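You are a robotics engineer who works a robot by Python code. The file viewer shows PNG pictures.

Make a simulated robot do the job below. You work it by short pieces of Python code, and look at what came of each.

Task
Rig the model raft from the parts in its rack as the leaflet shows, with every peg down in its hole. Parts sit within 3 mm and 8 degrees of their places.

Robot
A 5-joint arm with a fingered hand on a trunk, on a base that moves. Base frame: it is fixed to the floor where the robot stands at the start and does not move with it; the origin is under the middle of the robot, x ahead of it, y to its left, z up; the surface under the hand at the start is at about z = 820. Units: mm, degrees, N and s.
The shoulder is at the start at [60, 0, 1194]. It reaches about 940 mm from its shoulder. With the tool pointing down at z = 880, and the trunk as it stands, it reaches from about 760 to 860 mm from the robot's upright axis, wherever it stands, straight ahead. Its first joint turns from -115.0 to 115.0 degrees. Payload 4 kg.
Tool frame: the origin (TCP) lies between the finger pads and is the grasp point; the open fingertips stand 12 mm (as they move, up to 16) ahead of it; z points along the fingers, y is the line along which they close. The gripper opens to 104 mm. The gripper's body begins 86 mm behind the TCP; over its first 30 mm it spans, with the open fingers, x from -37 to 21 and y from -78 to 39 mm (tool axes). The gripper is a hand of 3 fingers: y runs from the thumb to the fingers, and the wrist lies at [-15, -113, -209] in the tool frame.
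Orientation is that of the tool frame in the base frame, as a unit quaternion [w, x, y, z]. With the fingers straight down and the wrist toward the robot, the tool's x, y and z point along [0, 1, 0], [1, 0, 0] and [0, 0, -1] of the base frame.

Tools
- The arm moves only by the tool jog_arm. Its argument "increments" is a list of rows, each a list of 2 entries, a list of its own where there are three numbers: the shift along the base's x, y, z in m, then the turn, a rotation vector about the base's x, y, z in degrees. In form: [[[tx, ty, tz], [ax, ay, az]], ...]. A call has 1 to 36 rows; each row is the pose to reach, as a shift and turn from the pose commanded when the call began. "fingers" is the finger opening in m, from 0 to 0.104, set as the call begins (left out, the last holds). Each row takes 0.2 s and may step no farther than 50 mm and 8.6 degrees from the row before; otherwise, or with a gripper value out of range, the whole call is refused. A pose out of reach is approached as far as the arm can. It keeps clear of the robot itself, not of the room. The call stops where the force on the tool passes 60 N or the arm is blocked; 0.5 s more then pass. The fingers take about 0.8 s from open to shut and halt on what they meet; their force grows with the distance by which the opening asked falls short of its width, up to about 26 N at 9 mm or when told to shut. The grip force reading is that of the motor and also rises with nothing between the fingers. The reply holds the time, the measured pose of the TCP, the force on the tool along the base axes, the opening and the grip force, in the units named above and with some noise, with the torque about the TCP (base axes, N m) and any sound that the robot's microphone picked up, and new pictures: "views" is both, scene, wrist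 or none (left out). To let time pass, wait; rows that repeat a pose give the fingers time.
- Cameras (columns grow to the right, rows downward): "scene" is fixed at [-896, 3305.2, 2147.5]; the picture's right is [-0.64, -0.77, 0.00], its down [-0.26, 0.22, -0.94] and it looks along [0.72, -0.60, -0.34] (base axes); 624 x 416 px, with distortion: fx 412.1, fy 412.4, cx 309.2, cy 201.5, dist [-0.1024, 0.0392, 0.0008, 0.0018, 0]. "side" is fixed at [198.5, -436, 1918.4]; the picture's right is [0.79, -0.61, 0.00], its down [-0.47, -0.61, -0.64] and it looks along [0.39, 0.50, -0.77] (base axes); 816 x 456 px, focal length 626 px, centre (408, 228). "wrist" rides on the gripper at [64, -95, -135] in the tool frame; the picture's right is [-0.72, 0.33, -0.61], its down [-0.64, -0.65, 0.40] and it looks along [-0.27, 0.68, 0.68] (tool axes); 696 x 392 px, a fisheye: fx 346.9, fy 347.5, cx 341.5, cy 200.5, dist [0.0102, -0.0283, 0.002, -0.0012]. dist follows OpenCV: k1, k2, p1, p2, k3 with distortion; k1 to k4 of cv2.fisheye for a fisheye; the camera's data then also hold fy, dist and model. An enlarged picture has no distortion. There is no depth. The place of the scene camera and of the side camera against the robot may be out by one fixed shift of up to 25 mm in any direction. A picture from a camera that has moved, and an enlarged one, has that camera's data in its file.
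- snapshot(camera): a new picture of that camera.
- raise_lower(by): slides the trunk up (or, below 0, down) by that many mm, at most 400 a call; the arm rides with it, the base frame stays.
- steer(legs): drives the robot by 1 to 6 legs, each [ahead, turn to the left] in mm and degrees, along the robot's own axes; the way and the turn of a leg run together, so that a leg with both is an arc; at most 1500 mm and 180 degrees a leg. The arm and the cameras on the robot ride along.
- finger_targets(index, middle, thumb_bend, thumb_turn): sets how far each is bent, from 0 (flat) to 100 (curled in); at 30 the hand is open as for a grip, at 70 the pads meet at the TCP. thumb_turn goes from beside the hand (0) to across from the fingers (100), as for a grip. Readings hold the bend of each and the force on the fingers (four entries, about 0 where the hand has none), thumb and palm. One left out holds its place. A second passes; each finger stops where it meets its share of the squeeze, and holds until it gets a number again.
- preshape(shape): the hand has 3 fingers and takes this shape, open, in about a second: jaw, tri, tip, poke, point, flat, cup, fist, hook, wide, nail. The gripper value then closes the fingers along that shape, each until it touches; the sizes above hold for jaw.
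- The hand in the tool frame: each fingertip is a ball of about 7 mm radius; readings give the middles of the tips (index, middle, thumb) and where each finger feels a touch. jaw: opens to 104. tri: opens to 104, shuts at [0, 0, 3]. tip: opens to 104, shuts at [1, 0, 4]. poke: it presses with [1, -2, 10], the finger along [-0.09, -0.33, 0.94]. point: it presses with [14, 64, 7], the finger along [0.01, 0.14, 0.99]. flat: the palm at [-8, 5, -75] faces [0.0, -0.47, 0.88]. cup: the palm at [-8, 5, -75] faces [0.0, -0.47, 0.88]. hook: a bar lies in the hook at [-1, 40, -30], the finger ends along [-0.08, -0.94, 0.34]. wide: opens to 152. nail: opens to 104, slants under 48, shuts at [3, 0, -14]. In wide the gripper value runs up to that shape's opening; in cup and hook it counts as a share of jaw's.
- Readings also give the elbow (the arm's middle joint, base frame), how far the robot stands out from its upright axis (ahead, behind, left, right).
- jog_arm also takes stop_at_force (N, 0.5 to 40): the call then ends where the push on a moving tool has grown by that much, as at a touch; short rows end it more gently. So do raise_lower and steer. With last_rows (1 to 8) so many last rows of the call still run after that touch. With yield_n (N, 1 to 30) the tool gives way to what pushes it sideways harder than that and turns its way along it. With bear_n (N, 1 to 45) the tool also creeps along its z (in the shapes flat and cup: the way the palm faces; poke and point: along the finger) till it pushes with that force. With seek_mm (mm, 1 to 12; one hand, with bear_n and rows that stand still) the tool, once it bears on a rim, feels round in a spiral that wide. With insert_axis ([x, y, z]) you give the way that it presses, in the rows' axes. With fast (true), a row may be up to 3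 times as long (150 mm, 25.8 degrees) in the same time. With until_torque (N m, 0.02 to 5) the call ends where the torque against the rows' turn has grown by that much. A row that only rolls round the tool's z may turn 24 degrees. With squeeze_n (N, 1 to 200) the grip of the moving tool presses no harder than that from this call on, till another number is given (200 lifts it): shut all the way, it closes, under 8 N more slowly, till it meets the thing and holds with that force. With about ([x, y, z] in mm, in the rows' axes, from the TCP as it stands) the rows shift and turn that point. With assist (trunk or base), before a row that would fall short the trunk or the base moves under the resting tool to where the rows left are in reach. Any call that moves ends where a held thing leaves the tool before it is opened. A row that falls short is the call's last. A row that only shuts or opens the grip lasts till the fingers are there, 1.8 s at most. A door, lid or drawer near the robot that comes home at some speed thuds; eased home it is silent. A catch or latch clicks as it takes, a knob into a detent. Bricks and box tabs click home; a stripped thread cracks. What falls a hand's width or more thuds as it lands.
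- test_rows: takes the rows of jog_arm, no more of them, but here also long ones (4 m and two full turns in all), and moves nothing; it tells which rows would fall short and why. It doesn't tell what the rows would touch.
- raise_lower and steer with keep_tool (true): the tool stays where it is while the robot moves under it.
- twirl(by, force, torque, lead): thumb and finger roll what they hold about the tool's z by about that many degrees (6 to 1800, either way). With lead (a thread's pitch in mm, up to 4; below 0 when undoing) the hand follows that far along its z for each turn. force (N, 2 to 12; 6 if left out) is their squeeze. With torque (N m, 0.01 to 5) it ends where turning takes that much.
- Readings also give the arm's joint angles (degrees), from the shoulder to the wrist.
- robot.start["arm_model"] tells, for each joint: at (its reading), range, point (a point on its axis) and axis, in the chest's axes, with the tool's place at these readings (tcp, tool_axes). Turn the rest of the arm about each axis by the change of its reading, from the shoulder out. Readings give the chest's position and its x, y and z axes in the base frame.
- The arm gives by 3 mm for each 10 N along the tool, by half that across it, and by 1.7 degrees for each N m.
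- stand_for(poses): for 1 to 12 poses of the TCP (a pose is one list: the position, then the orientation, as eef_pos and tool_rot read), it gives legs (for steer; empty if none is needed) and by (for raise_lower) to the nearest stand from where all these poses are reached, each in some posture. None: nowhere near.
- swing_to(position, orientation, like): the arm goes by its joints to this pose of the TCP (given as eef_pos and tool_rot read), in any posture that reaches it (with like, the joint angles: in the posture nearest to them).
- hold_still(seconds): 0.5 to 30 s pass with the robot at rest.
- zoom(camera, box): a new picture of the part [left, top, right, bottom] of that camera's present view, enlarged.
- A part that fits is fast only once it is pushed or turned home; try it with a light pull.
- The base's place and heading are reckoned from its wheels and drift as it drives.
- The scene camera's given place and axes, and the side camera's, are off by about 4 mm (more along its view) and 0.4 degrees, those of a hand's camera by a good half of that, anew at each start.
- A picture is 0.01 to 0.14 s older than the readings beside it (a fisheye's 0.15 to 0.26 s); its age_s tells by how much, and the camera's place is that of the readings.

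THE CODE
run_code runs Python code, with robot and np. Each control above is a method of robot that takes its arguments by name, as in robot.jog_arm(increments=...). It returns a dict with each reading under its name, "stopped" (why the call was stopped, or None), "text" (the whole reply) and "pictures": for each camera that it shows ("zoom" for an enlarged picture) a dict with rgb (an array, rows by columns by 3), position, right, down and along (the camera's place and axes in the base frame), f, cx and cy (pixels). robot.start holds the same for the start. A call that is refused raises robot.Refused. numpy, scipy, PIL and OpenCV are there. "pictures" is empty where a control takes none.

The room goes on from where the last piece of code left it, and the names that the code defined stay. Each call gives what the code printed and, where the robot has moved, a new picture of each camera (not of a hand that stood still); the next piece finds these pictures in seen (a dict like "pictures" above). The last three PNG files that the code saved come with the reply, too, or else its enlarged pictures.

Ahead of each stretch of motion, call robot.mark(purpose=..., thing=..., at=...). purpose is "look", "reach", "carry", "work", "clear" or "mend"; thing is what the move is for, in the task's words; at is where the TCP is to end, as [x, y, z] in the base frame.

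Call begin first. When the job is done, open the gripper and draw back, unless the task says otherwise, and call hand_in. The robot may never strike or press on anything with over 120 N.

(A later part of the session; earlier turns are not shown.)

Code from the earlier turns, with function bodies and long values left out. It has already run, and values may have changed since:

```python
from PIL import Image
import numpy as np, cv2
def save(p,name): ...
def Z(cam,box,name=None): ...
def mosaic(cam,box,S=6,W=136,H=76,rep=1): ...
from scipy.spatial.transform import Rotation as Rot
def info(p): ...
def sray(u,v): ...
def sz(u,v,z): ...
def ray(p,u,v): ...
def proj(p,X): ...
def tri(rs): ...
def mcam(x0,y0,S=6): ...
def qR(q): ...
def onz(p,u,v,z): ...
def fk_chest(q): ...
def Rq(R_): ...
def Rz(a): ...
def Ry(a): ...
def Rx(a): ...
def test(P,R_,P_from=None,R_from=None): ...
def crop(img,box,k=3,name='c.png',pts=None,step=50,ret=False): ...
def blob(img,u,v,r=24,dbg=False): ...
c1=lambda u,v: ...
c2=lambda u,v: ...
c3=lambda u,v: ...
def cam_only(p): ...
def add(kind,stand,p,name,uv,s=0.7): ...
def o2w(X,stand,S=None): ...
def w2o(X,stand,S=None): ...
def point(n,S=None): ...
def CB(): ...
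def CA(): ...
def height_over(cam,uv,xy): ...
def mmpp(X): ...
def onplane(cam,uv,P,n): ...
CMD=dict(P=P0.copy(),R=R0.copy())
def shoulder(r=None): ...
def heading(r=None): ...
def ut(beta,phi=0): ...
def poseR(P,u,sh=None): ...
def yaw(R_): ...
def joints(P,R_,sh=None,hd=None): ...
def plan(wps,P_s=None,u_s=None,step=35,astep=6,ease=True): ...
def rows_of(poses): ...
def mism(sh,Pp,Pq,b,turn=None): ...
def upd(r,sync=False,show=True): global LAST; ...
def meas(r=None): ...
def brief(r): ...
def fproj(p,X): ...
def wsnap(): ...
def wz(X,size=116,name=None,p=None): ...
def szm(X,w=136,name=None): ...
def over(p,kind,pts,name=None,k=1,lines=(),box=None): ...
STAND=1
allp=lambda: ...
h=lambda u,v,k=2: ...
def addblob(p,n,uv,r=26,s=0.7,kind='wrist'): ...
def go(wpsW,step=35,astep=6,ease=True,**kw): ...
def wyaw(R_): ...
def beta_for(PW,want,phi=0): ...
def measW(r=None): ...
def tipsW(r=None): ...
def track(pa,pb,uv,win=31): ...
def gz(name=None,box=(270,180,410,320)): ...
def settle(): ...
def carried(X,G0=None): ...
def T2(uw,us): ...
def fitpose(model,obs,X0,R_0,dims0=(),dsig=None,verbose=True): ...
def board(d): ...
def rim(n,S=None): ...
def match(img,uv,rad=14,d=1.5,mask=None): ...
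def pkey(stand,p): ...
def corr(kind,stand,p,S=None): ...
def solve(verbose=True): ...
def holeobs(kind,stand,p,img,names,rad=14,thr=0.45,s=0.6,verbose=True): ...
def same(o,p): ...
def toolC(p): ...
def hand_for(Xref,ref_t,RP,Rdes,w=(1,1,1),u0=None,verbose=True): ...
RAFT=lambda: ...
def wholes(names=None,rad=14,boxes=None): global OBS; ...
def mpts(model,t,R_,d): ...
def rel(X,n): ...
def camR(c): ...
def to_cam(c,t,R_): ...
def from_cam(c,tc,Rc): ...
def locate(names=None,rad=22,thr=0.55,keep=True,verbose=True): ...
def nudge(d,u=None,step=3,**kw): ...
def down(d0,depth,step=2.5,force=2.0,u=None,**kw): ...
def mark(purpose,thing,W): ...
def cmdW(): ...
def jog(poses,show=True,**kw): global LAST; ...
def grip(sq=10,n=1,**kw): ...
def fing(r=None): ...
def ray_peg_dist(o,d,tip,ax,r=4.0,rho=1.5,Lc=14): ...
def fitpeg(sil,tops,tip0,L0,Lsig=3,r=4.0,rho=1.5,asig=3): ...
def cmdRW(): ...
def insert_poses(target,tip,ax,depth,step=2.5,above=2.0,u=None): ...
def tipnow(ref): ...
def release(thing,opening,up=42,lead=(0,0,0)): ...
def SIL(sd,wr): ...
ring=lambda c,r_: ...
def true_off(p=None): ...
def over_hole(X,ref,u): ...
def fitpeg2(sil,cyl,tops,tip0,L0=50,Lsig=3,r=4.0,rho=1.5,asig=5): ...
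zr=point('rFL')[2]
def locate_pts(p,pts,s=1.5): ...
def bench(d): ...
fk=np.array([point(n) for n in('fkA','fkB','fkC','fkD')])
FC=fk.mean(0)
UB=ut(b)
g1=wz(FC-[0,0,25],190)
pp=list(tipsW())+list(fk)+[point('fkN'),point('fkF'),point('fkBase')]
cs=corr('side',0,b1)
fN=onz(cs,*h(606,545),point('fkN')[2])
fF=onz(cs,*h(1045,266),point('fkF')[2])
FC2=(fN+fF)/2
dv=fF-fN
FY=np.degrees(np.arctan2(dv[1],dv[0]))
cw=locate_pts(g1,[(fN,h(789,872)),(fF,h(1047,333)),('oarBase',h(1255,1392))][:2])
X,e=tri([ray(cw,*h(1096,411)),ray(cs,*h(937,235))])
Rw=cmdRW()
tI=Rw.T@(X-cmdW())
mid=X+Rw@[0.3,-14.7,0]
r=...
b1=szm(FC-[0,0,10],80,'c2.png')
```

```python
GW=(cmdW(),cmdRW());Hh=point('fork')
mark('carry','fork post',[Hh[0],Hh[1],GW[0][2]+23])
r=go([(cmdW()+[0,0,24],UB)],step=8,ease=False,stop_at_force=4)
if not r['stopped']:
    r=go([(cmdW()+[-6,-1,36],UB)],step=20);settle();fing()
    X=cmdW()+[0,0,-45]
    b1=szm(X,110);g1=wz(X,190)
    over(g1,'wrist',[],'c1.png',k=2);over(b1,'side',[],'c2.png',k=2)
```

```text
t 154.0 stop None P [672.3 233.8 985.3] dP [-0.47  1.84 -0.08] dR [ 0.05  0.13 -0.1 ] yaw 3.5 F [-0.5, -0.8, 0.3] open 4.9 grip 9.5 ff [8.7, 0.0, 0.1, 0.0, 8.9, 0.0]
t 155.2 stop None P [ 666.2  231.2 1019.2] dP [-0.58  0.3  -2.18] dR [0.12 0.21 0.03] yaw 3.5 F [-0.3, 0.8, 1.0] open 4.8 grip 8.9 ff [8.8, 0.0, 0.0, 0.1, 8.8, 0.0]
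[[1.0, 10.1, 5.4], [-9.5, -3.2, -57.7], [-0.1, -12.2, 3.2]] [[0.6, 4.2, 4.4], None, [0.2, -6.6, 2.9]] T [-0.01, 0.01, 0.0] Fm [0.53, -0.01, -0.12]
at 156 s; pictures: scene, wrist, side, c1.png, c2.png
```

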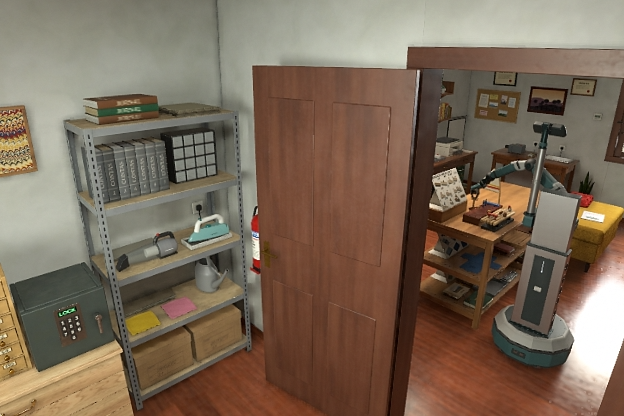

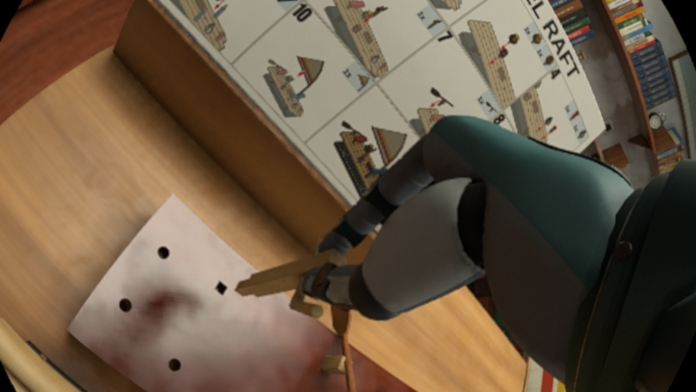

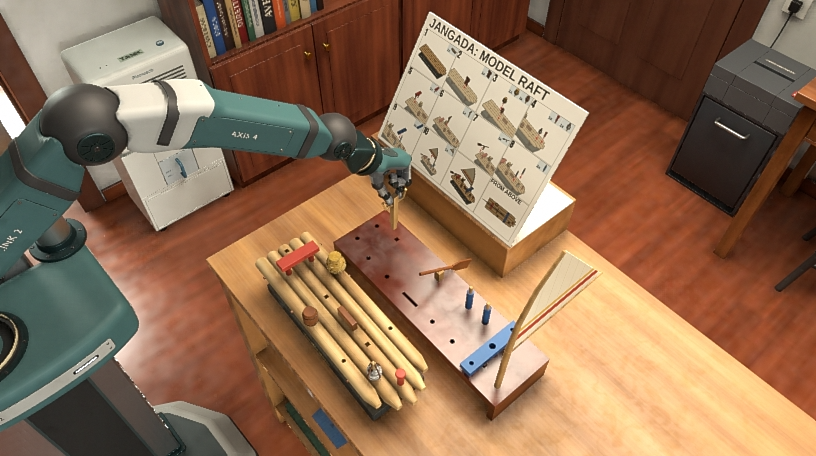

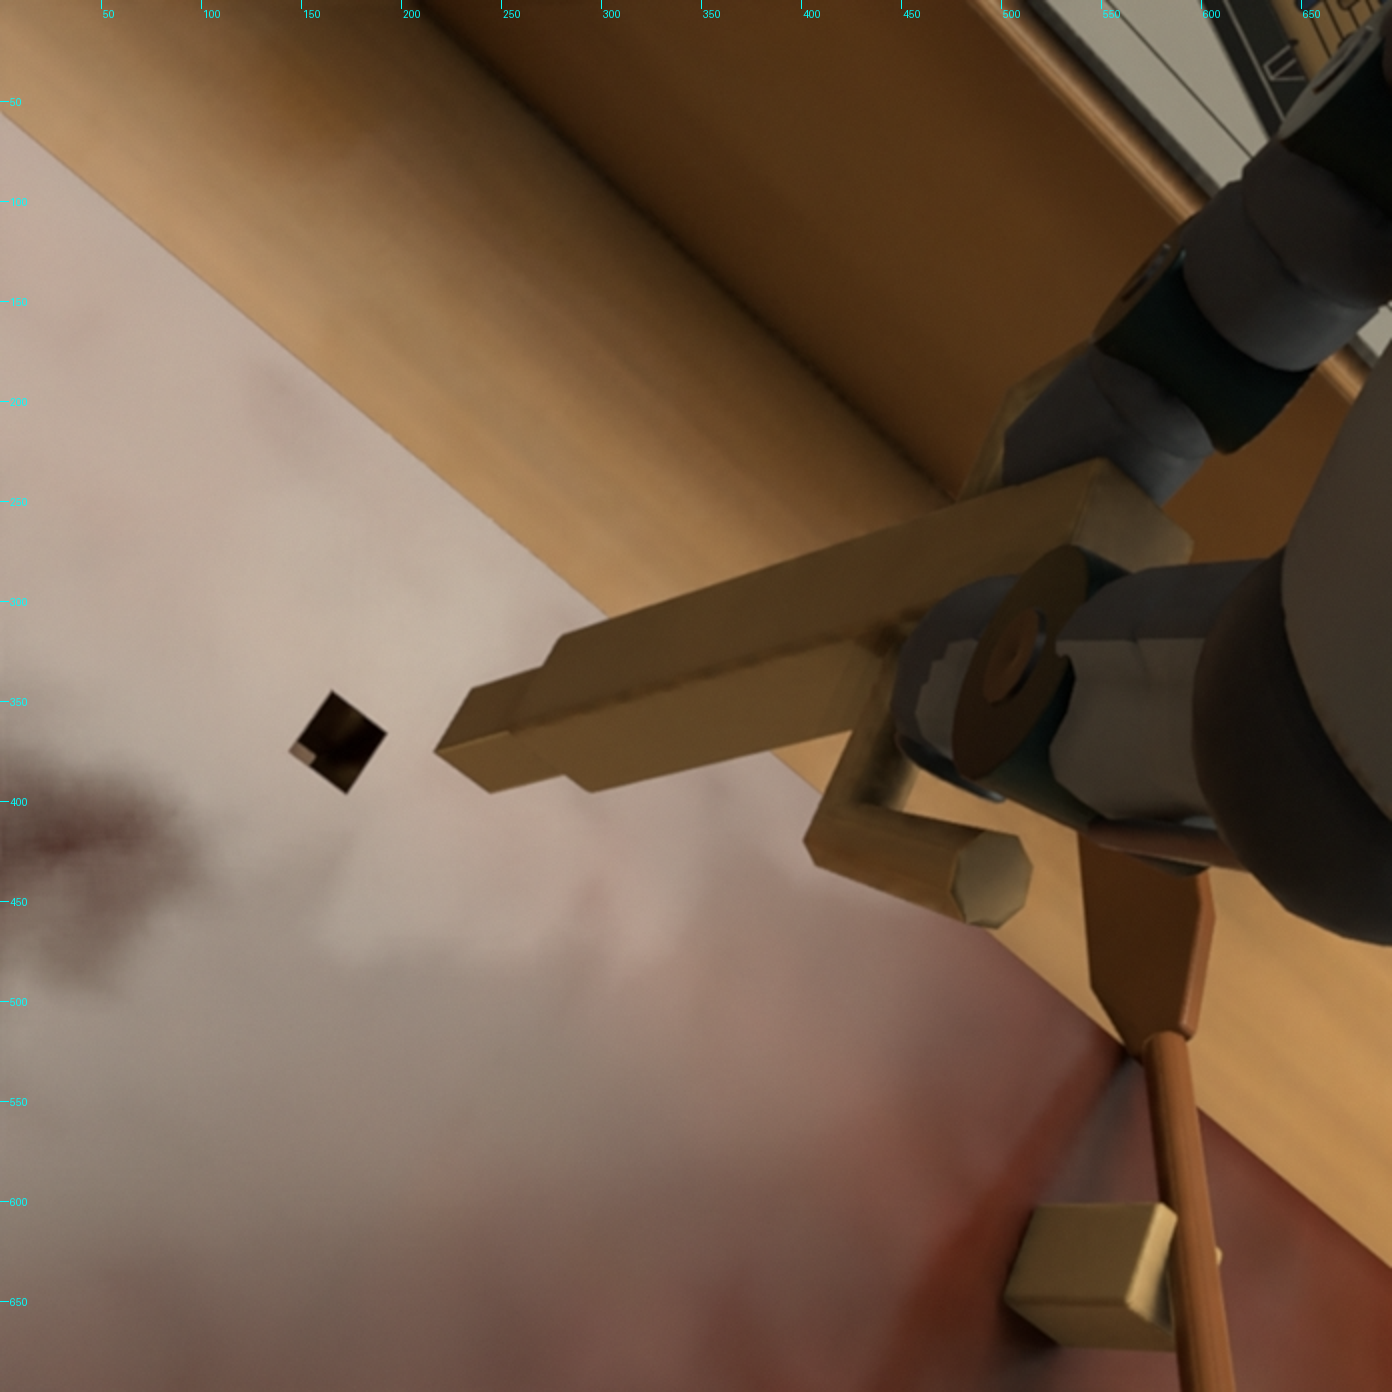

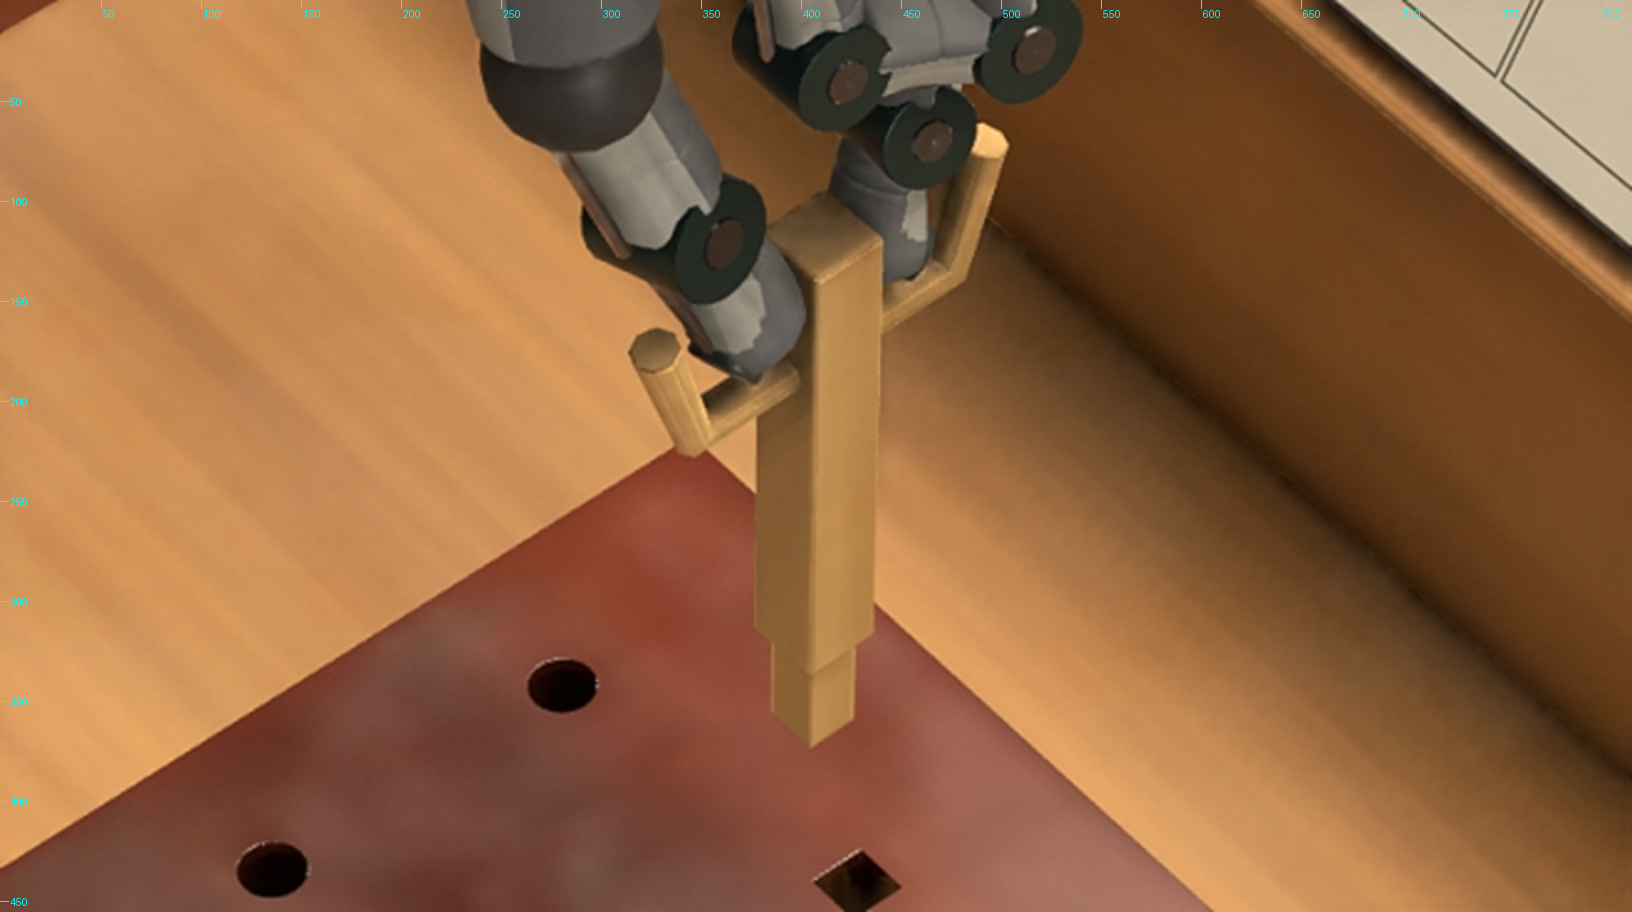

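```python
cs=corr('side',0,b1)
hp={n:onz(cs,*h(*uv),zr) for n,uv in dict(ax=(862,849),an=(813,884),fx=(902,887)).items()}
cw=locate_pts(g1,[(hp['ax'],h(331,690)),(hp['an'],h(289,751)),(hp['fx'],h(387,733)),('oarBase',h(1062,1347))],s=1.0)
def fork(d):
    a,Lp,b_,Ht=d;M={}
    for n,sy in(('a',1),('f',-1)):
        for m,sx in(('n',-1),('x',1)):
            M['p'+n+m]=[sx*a,sy*a,0];M['b'+n+m]=[sx*b_,sy*b_,Lp];M['t'+n+m]=[sx*b_,sy*b_,Lp+Ht]
    M['N']=[-27.9,0,Lp+Ht-1.5];M['F']=[27.9,0,Lp+Ht-1.5];return M
def OB(c,L_): return [(c,n,h(*uv),s) for n,uv,s in L_]
WF=[('pan',(433,751),.6),('pax',(471,688),.6),('pfn',(490,794),.6),('bax',(560,635),1.2),('bfn',(591,793),1.2),('tax',(1100,456),2),('tfx',(1196,545),2),('N',(991,880),1.2)]
ob=OB(cw,WF)+OB(cs,[('pan',(771,713),.6),('pfn',(811,749),.6),('pfx',(854,718),.6),('ban',(755,626),1),('bfx',(874,634),1),('bfn',(811,677),1.2),('tax',(826,191),1.2),('tfx',(884,240),1.2),('tfn',(818,283),1.5),('N',(655,351),.7),('F',(985,141),.8)])
tb,Rb,FD=fitpose(fork,ob,cmdW()+[0,0,-96],Rz(3),np.array([4,19.5,5.6,79.5]),dsig=np.array([.2,1,.3,1]))
INH=to_cam(cw,tb,Rb);RP=cmdRW().T@Rb;ref=cmdRW().T@(tb-cmdW())
sh0=shoulder();hd=heading();_sh=shoulder
for d in (0,30,45,60,75):
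    shoulder=lambda r=None,d=d:sh0+Rz(hd)@[d,0,0]
    print(d,end=' ');hand_for(Hh+[0,0,4],ref,RP,RAFT(),w=(5,5,1))
shoulder=_sh
```

```text
corr [ 0.74 -0.26 -0.25  0.03 -0.11  0.11] rms 0.72
t [665.63 219.59 927.24] rot [1.21 0.83 4.52] dims [ 3.98 18.44  5.64 79.07] rms 0.95 sd [0.07 0.06 0.13 0.07 0.08 0.24]
0 hand [ 474.89  177.13 1006.37] u [-0.14  0.01 -0.99] left [-0.16  0.03 -2.62]
30 hand [ 474.71  176.91 1006.38] u [-0.14  0.02 -0.99] left [ 0.02 -0.    0.3 ]
45 hand [ 474.62  176.79 1006.38] u [-0.14  0.02 -0.99] left [ 0.11 -0.02  1.8 ]
60 hand [ 474.55  176.67 1006.38] u [-0.14  0.02 -0.99] left [ 0.2  -0.03  3.31]
75 hand [ 474.48  176.54 1006.39] u [-0.14  0.02 -0.99] left [ 0.3  -0.04  4.84]
at 156 s; pictures: none, as the robot has not moved
```

```python
tgt,uh=hand_for(Hh+[0,0,3.2],ref,RP,RAFT(),w=(1,3,1.5))
r=go([([600,186,1024],uh),([520,176,1022],uh),(tgt+[5,0,9],uh),(tgt,uh)],step=28);settle()
cw=locate();tb,Rb=from_cam(cw,*INH);print(rel(tb,'fork'),Rot.from_matrix(Rb@RAFT().T).as_rotvec(degrees=True))
g1=wz(Hh+[0,0,10],100);b1=szm(Hh+[0,0,12],60)
over(g1,'wrist',mpts(fork,tb,Rb,FD),'c1.png',k=2,lines=[rim('fork')]);over(b1,'side',mpts(fork,tb,Rb,FD),'c2.png',k=2,lines=[rim('fork')])
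```

```text
hand [ 474.82  179.52 1005.47] u [-0.17  0.01 -0.99] left [-1.58  0.04 -0.47]
t 158.1 stop None P [ 472.9  187.8 1004.6] dP [-0.86 -0.44 -0.87] dR [ 0.13 -0.15 -0.18] yaw 0.0 F [0.2, -0.2, 0.5] open 4.8 grip 8.7 ff [8.8, 0.0, 0.0, 0.0, 8.7, 0.1]
located ['oar', 'mast', 'postF'] bad [] [ 0.08 -0.19  2.03 -0.12 -0.08 -0.06] rms 0.80
[0.18 0.48 4.35] [-1.75 -0.21 -0.69]
at 159 s; pictures: scene, wrist, side, c1.png, c2.png
```

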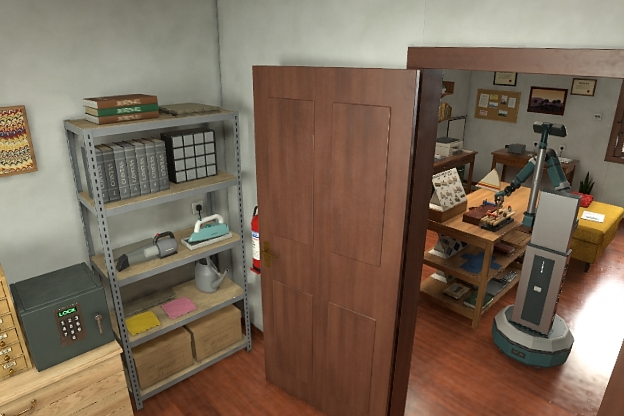

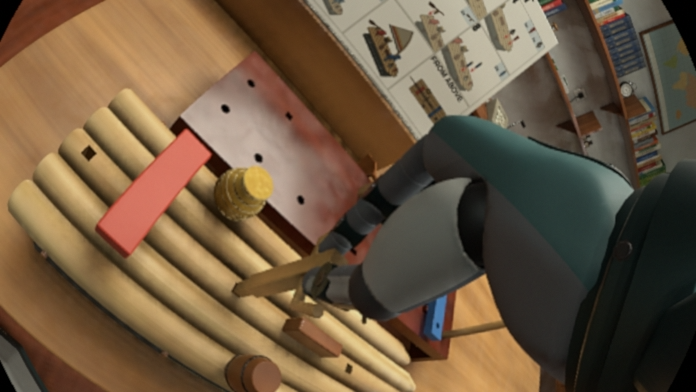

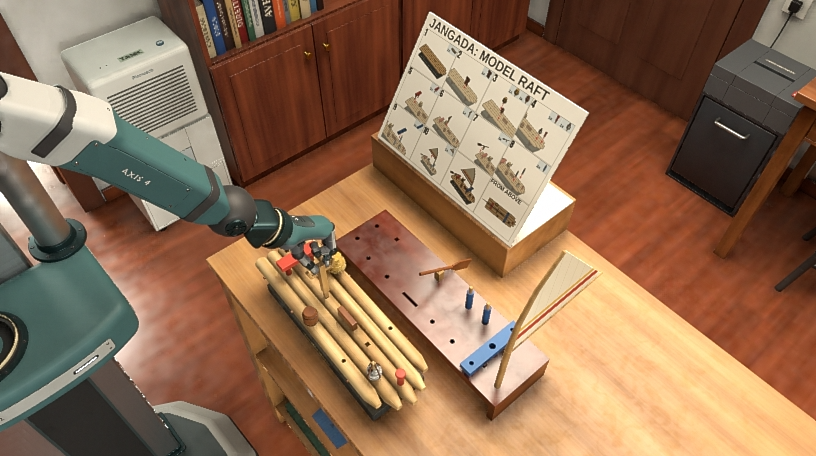

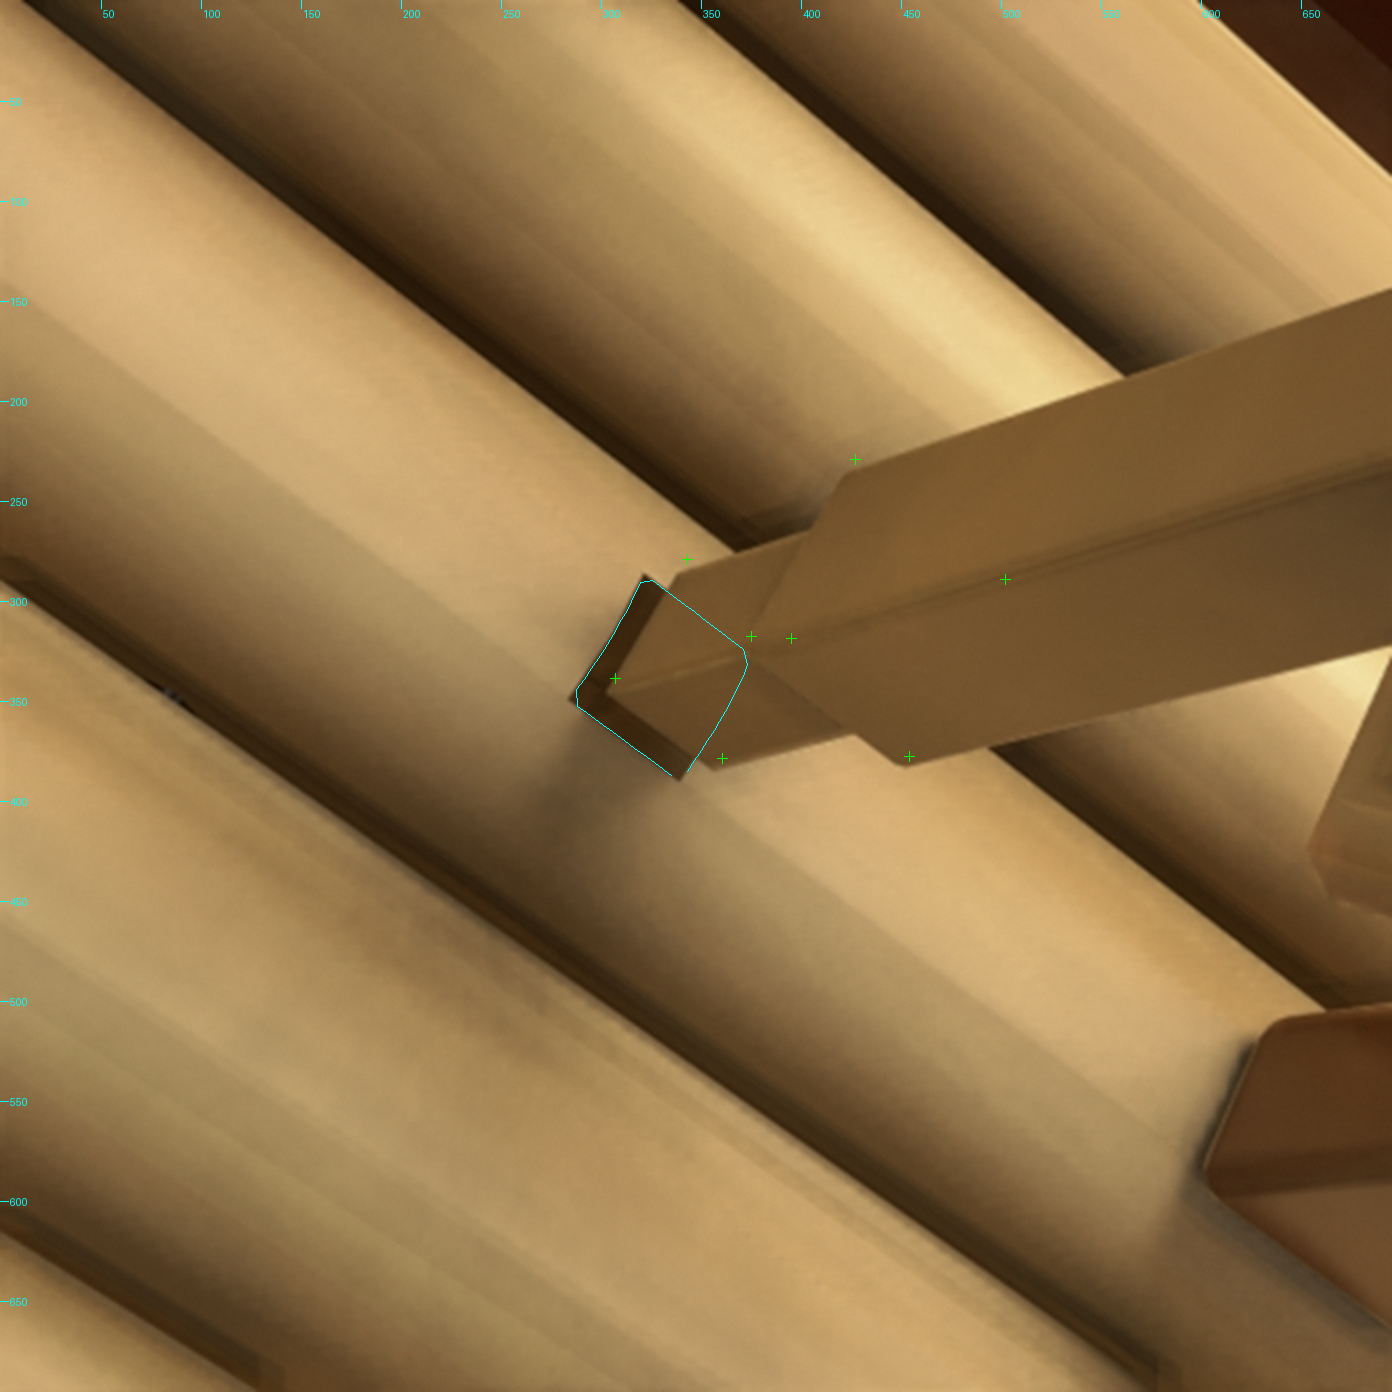

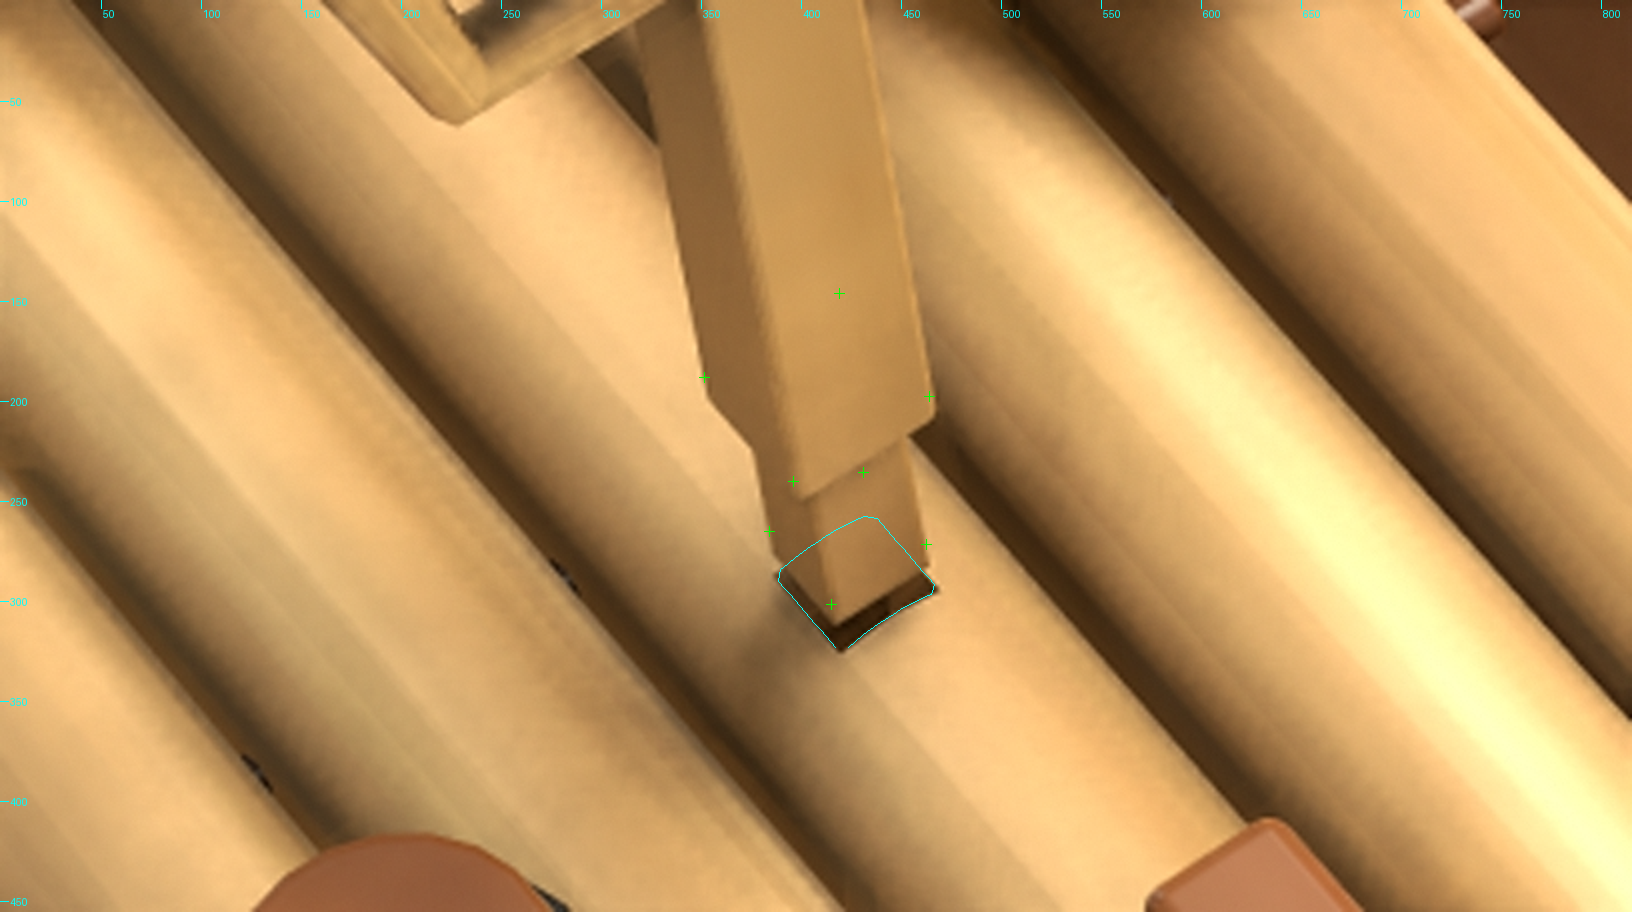

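```python
import inspect
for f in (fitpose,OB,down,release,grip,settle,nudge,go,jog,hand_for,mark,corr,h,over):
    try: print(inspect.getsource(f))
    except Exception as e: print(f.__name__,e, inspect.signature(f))
print(FD, INH, uh, ref, RP)
```

```text
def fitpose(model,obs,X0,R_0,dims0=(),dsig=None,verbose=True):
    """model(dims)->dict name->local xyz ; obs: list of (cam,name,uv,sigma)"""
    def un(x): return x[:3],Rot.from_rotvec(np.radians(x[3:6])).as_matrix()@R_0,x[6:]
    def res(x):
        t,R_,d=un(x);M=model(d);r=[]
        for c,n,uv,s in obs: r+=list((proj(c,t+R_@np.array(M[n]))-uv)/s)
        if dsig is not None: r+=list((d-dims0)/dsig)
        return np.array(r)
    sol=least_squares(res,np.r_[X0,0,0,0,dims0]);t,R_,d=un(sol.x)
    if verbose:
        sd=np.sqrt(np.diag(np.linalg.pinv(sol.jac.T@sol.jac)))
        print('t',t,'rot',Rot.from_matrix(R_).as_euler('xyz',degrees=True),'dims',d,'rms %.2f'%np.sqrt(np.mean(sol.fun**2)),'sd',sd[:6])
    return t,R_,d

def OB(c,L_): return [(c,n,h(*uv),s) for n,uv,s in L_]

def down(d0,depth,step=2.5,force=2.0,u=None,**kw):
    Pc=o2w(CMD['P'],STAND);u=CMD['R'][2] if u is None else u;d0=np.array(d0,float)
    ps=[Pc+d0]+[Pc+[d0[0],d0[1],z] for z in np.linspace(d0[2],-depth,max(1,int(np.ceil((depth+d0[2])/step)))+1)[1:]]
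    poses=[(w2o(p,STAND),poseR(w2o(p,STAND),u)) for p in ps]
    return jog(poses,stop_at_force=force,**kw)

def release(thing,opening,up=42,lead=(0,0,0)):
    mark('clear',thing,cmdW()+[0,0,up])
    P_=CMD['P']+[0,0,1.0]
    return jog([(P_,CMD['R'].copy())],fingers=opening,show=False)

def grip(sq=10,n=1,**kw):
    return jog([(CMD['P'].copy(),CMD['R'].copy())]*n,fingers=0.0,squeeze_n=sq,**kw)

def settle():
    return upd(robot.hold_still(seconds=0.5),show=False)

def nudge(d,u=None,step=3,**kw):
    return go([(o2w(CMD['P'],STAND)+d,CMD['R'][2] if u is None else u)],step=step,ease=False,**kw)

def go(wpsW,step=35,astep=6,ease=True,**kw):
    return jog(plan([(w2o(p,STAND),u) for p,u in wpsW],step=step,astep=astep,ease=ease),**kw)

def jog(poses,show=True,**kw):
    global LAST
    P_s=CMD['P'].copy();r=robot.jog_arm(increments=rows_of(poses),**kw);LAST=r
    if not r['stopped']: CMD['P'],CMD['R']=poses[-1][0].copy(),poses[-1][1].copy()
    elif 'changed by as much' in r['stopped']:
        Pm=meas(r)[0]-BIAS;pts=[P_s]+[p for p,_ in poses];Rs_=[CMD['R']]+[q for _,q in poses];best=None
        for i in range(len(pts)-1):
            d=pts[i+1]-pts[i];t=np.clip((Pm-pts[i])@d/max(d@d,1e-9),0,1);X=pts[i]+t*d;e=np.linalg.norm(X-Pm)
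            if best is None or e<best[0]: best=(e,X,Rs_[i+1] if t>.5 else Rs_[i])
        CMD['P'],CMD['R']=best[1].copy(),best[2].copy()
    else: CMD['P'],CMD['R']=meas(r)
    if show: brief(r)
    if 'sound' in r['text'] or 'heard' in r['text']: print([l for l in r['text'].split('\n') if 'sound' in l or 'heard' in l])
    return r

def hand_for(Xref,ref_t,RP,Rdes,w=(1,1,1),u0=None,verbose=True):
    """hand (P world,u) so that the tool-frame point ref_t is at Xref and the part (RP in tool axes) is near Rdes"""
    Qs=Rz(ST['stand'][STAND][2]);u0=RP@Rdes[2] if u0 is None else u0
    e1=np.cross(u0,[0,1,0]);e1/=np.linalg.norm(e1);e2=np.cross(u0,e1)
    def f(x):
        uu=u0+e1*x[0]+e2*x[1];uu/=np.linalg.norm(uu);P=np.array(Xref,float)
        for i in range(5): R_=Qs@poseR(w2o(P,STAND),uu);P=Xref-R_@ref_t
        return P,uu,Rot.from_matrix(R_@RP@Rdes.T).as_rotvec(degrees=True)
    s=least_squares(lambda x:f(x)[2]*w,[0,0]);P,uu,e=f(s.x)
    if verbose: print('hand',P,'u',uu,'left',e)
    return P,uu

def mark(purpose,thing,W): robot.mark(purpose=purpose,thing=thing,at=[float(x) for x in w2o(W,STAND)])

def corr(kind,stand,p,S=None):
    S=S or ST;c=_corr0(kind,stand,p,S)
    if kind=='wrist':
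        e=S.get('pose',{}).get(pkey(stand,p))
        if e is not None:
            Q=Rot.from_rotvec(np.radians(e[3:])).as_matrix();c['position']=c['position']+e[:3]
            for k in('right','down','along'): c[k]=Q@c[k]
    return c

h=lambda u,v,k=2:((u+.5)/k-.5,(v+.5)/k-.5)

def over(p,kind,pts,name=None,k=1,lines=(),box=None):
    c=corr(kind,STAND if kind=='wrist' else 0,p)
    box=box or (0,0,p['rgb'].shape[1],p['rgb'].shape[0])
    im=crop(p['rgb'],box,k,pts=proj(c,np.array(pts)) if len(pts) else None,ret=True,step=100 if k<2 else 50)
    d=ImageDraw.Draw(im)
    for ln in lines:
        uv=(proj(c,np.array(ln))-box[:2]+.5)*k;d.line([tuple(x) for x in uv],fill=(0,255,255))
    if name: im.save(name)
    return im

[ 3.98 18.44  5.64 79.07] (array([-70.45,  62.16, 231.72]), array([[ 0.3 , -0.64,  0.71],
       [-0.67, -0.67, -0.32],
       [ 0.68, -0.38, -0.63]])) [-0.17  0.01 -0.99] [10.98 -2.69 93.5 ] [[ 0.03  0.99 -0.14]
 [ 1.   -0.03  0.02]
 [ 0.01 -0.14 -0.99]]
at 159 s; pictures: none, as the robot has not moved
```

```python
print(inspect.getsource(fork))
cw=corr('wrist',STAND,g1);cs=corr('side',0,b1)
Hh=point('fork');print('Hh',Hh,'cmd',cmdW(),'tb',tb,'Rb',Rot.from_matrix(Rb).as_euler('xyz',degrees=True))
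obs=OB(cw,[('pan',(606,692),1),('pax',(677,574),1),('pfn',(713,771),1),('bax',(847,474),1),('bfn',(903,767),1)])+OB(cs,[('pan',(773,553),1),('pfn',(834,625),1),('pfx',(930,566),1),('ban',(708,398),1),('bfn',(801,501),1),('bfx',(936,415),1)])
print(g1['rgb'].shape,b1['rgb'].shape)
t2,R2,d2=fitpose(fork,obs,tb,Rb,FD,dsig=np.array([.05,.2,.05,.2]))
print('rel',t2-Hh)
# hole corners on deck plane
for c,L_ in ((cw,[(644,573),(567,699),(681,781)]),(cs,[(774,575),(841,653),(940,589)])):
    print([np.round(onz(c,h(*uv),Hh[2])-Hh,2) for uv in L_])
```

```text
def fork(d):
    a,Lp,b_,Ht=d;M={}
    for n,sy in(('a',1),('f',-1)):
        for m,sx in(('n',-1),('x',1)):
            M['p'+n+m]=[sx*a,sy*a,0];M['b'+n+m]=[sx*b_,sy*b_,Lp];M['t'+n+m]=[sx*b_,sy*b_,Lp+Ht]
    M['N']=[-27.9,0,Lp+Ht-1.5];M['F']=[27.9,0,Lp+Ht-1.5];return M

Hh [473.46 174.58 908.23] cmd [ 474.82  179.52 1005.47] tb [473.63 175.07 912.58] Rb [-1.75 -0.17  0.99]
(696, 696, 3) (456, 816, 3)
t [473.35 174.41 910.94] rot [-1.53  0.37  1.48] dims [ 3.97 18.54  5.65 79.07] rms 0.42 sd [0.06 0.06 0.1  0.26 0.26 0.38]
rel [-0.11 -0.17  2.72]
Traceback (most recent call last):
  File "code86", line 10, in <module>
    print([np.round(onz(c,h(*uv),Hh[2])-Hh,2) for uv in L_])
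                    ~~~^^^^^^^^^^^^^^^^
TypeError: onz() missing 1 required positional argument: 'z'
at 159 s; pictures: none, as the robot has not moved
```

```python
for c,L_ in ((cw,[(644,573),(567,699),(681,781)]),(cs,[(774,575),(841,653),(940,589)])):
    print([np.round(onz(c,*h(*uv),Hh[2])-Hh,2) for uv in L_])
M=mpts(fork,t2,R2,d2) if False else None
def show2(p,name,k=2):
    Image.fromarray(p['rgb']).resize((p['rgb'].shape[1]*k,p['rgb'].shape[0]*k),Image.BICUBIC).save(name)
Mf=fork(d2);P4=[t2+R2@np.array(Mf[n]) for n in('pan','pax','pfx','pfn','pan')]
over(g1,'wrist',[], 'a.png',2,lines=[P4,rim('fork')])
over(b1,'side',[], 'b.png',2,lines=[P4,rim('fork')])
```

```text
[array([3.8 , 4.61, 0.  ]), array([-4.64,  4.45,  0.  ]), array([-4.3, -4.1,  0. ])]
[array([-4.45,  3.57,  0.  ]), array([-4.21, -4.79,  0.  ]), array([ 4.24, -4.5 ,  0.  ])]
at 159 s; pictures: a.png, b.png
```

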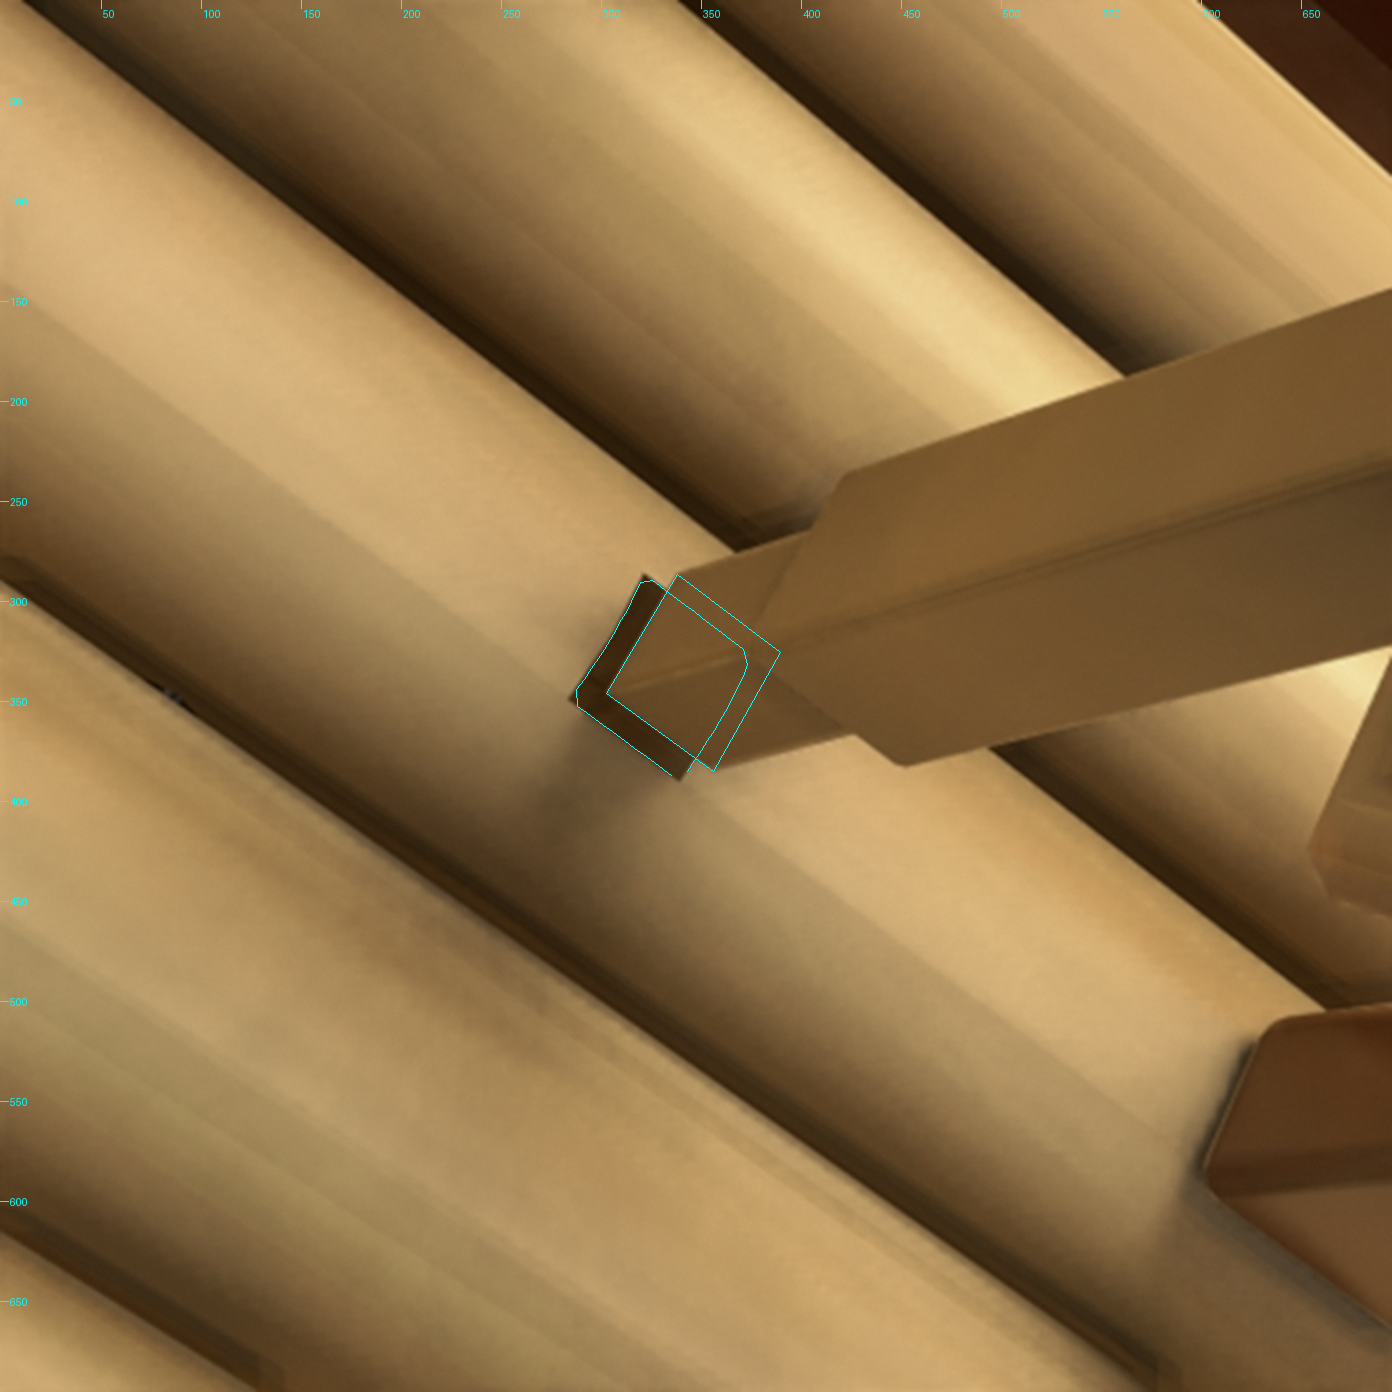

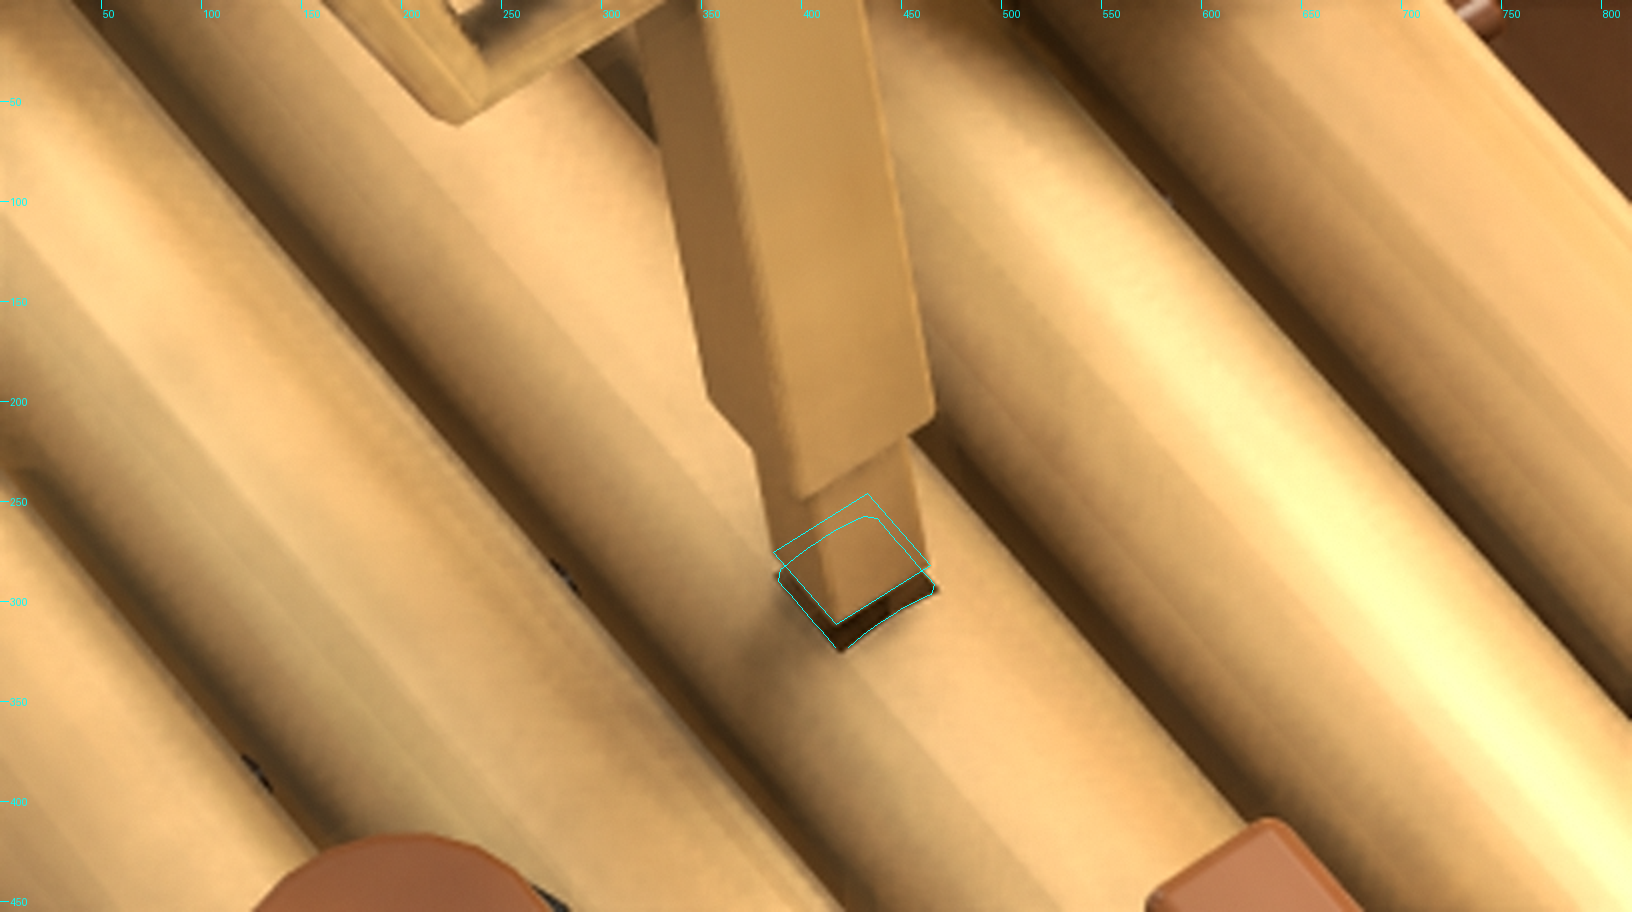

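```python
Pc=cmdW();u=CMD['R'][2]
path=[(0.08,0.12,-1.5),(0.1,0.15,-3.5),(0.1,0.1,-5.5),(0.05,-0.1,-8),(0,-0.5,-11),(-0.1,-1.0,-14),(-0.2,-1.5,-17),(-0.3,-1.9,-19.5),(-0.3,-2.0,-21.5),(-0.3,-2.0,-23.5)]
Pc=o2w(CMD['P'],STAND)
poses=[(w2o(Pc+np.array(d),STAND),poseR(w2o(Pc+np.array(d),STAND),u)) for d in path]
r=jog(poses,stop_at_force=3.0)
print(o2w(CMD['P'],STAND)-Pc)
settle()
g2=wz(Hh+[0,0,8],70);b2=szm(Hh+[0,0,8],70)
show2(g2,'a.png');show2(b2,'b.png')
```

```text
t 161.4 stop stopped in row 10: the force on the tool changed by as much as was asked; the commanded pose now lies on the row's line, as far along as the tool got P [472.7 186.8 983.6] dP [-0.78  0.57  0.  ] dR [ 0.05 -0.08 -0.13] yaw -0.2 F [-0.6, 0.1, 0.6] open 4.8 grip 9.1 ff [9.1, 0.0, 0.1, 0.1, 9.2, 0.1]
[ -0.3   -2.   -21.87]
at 162 s; pictures: scene, wrist, side, a.png, b.png
```

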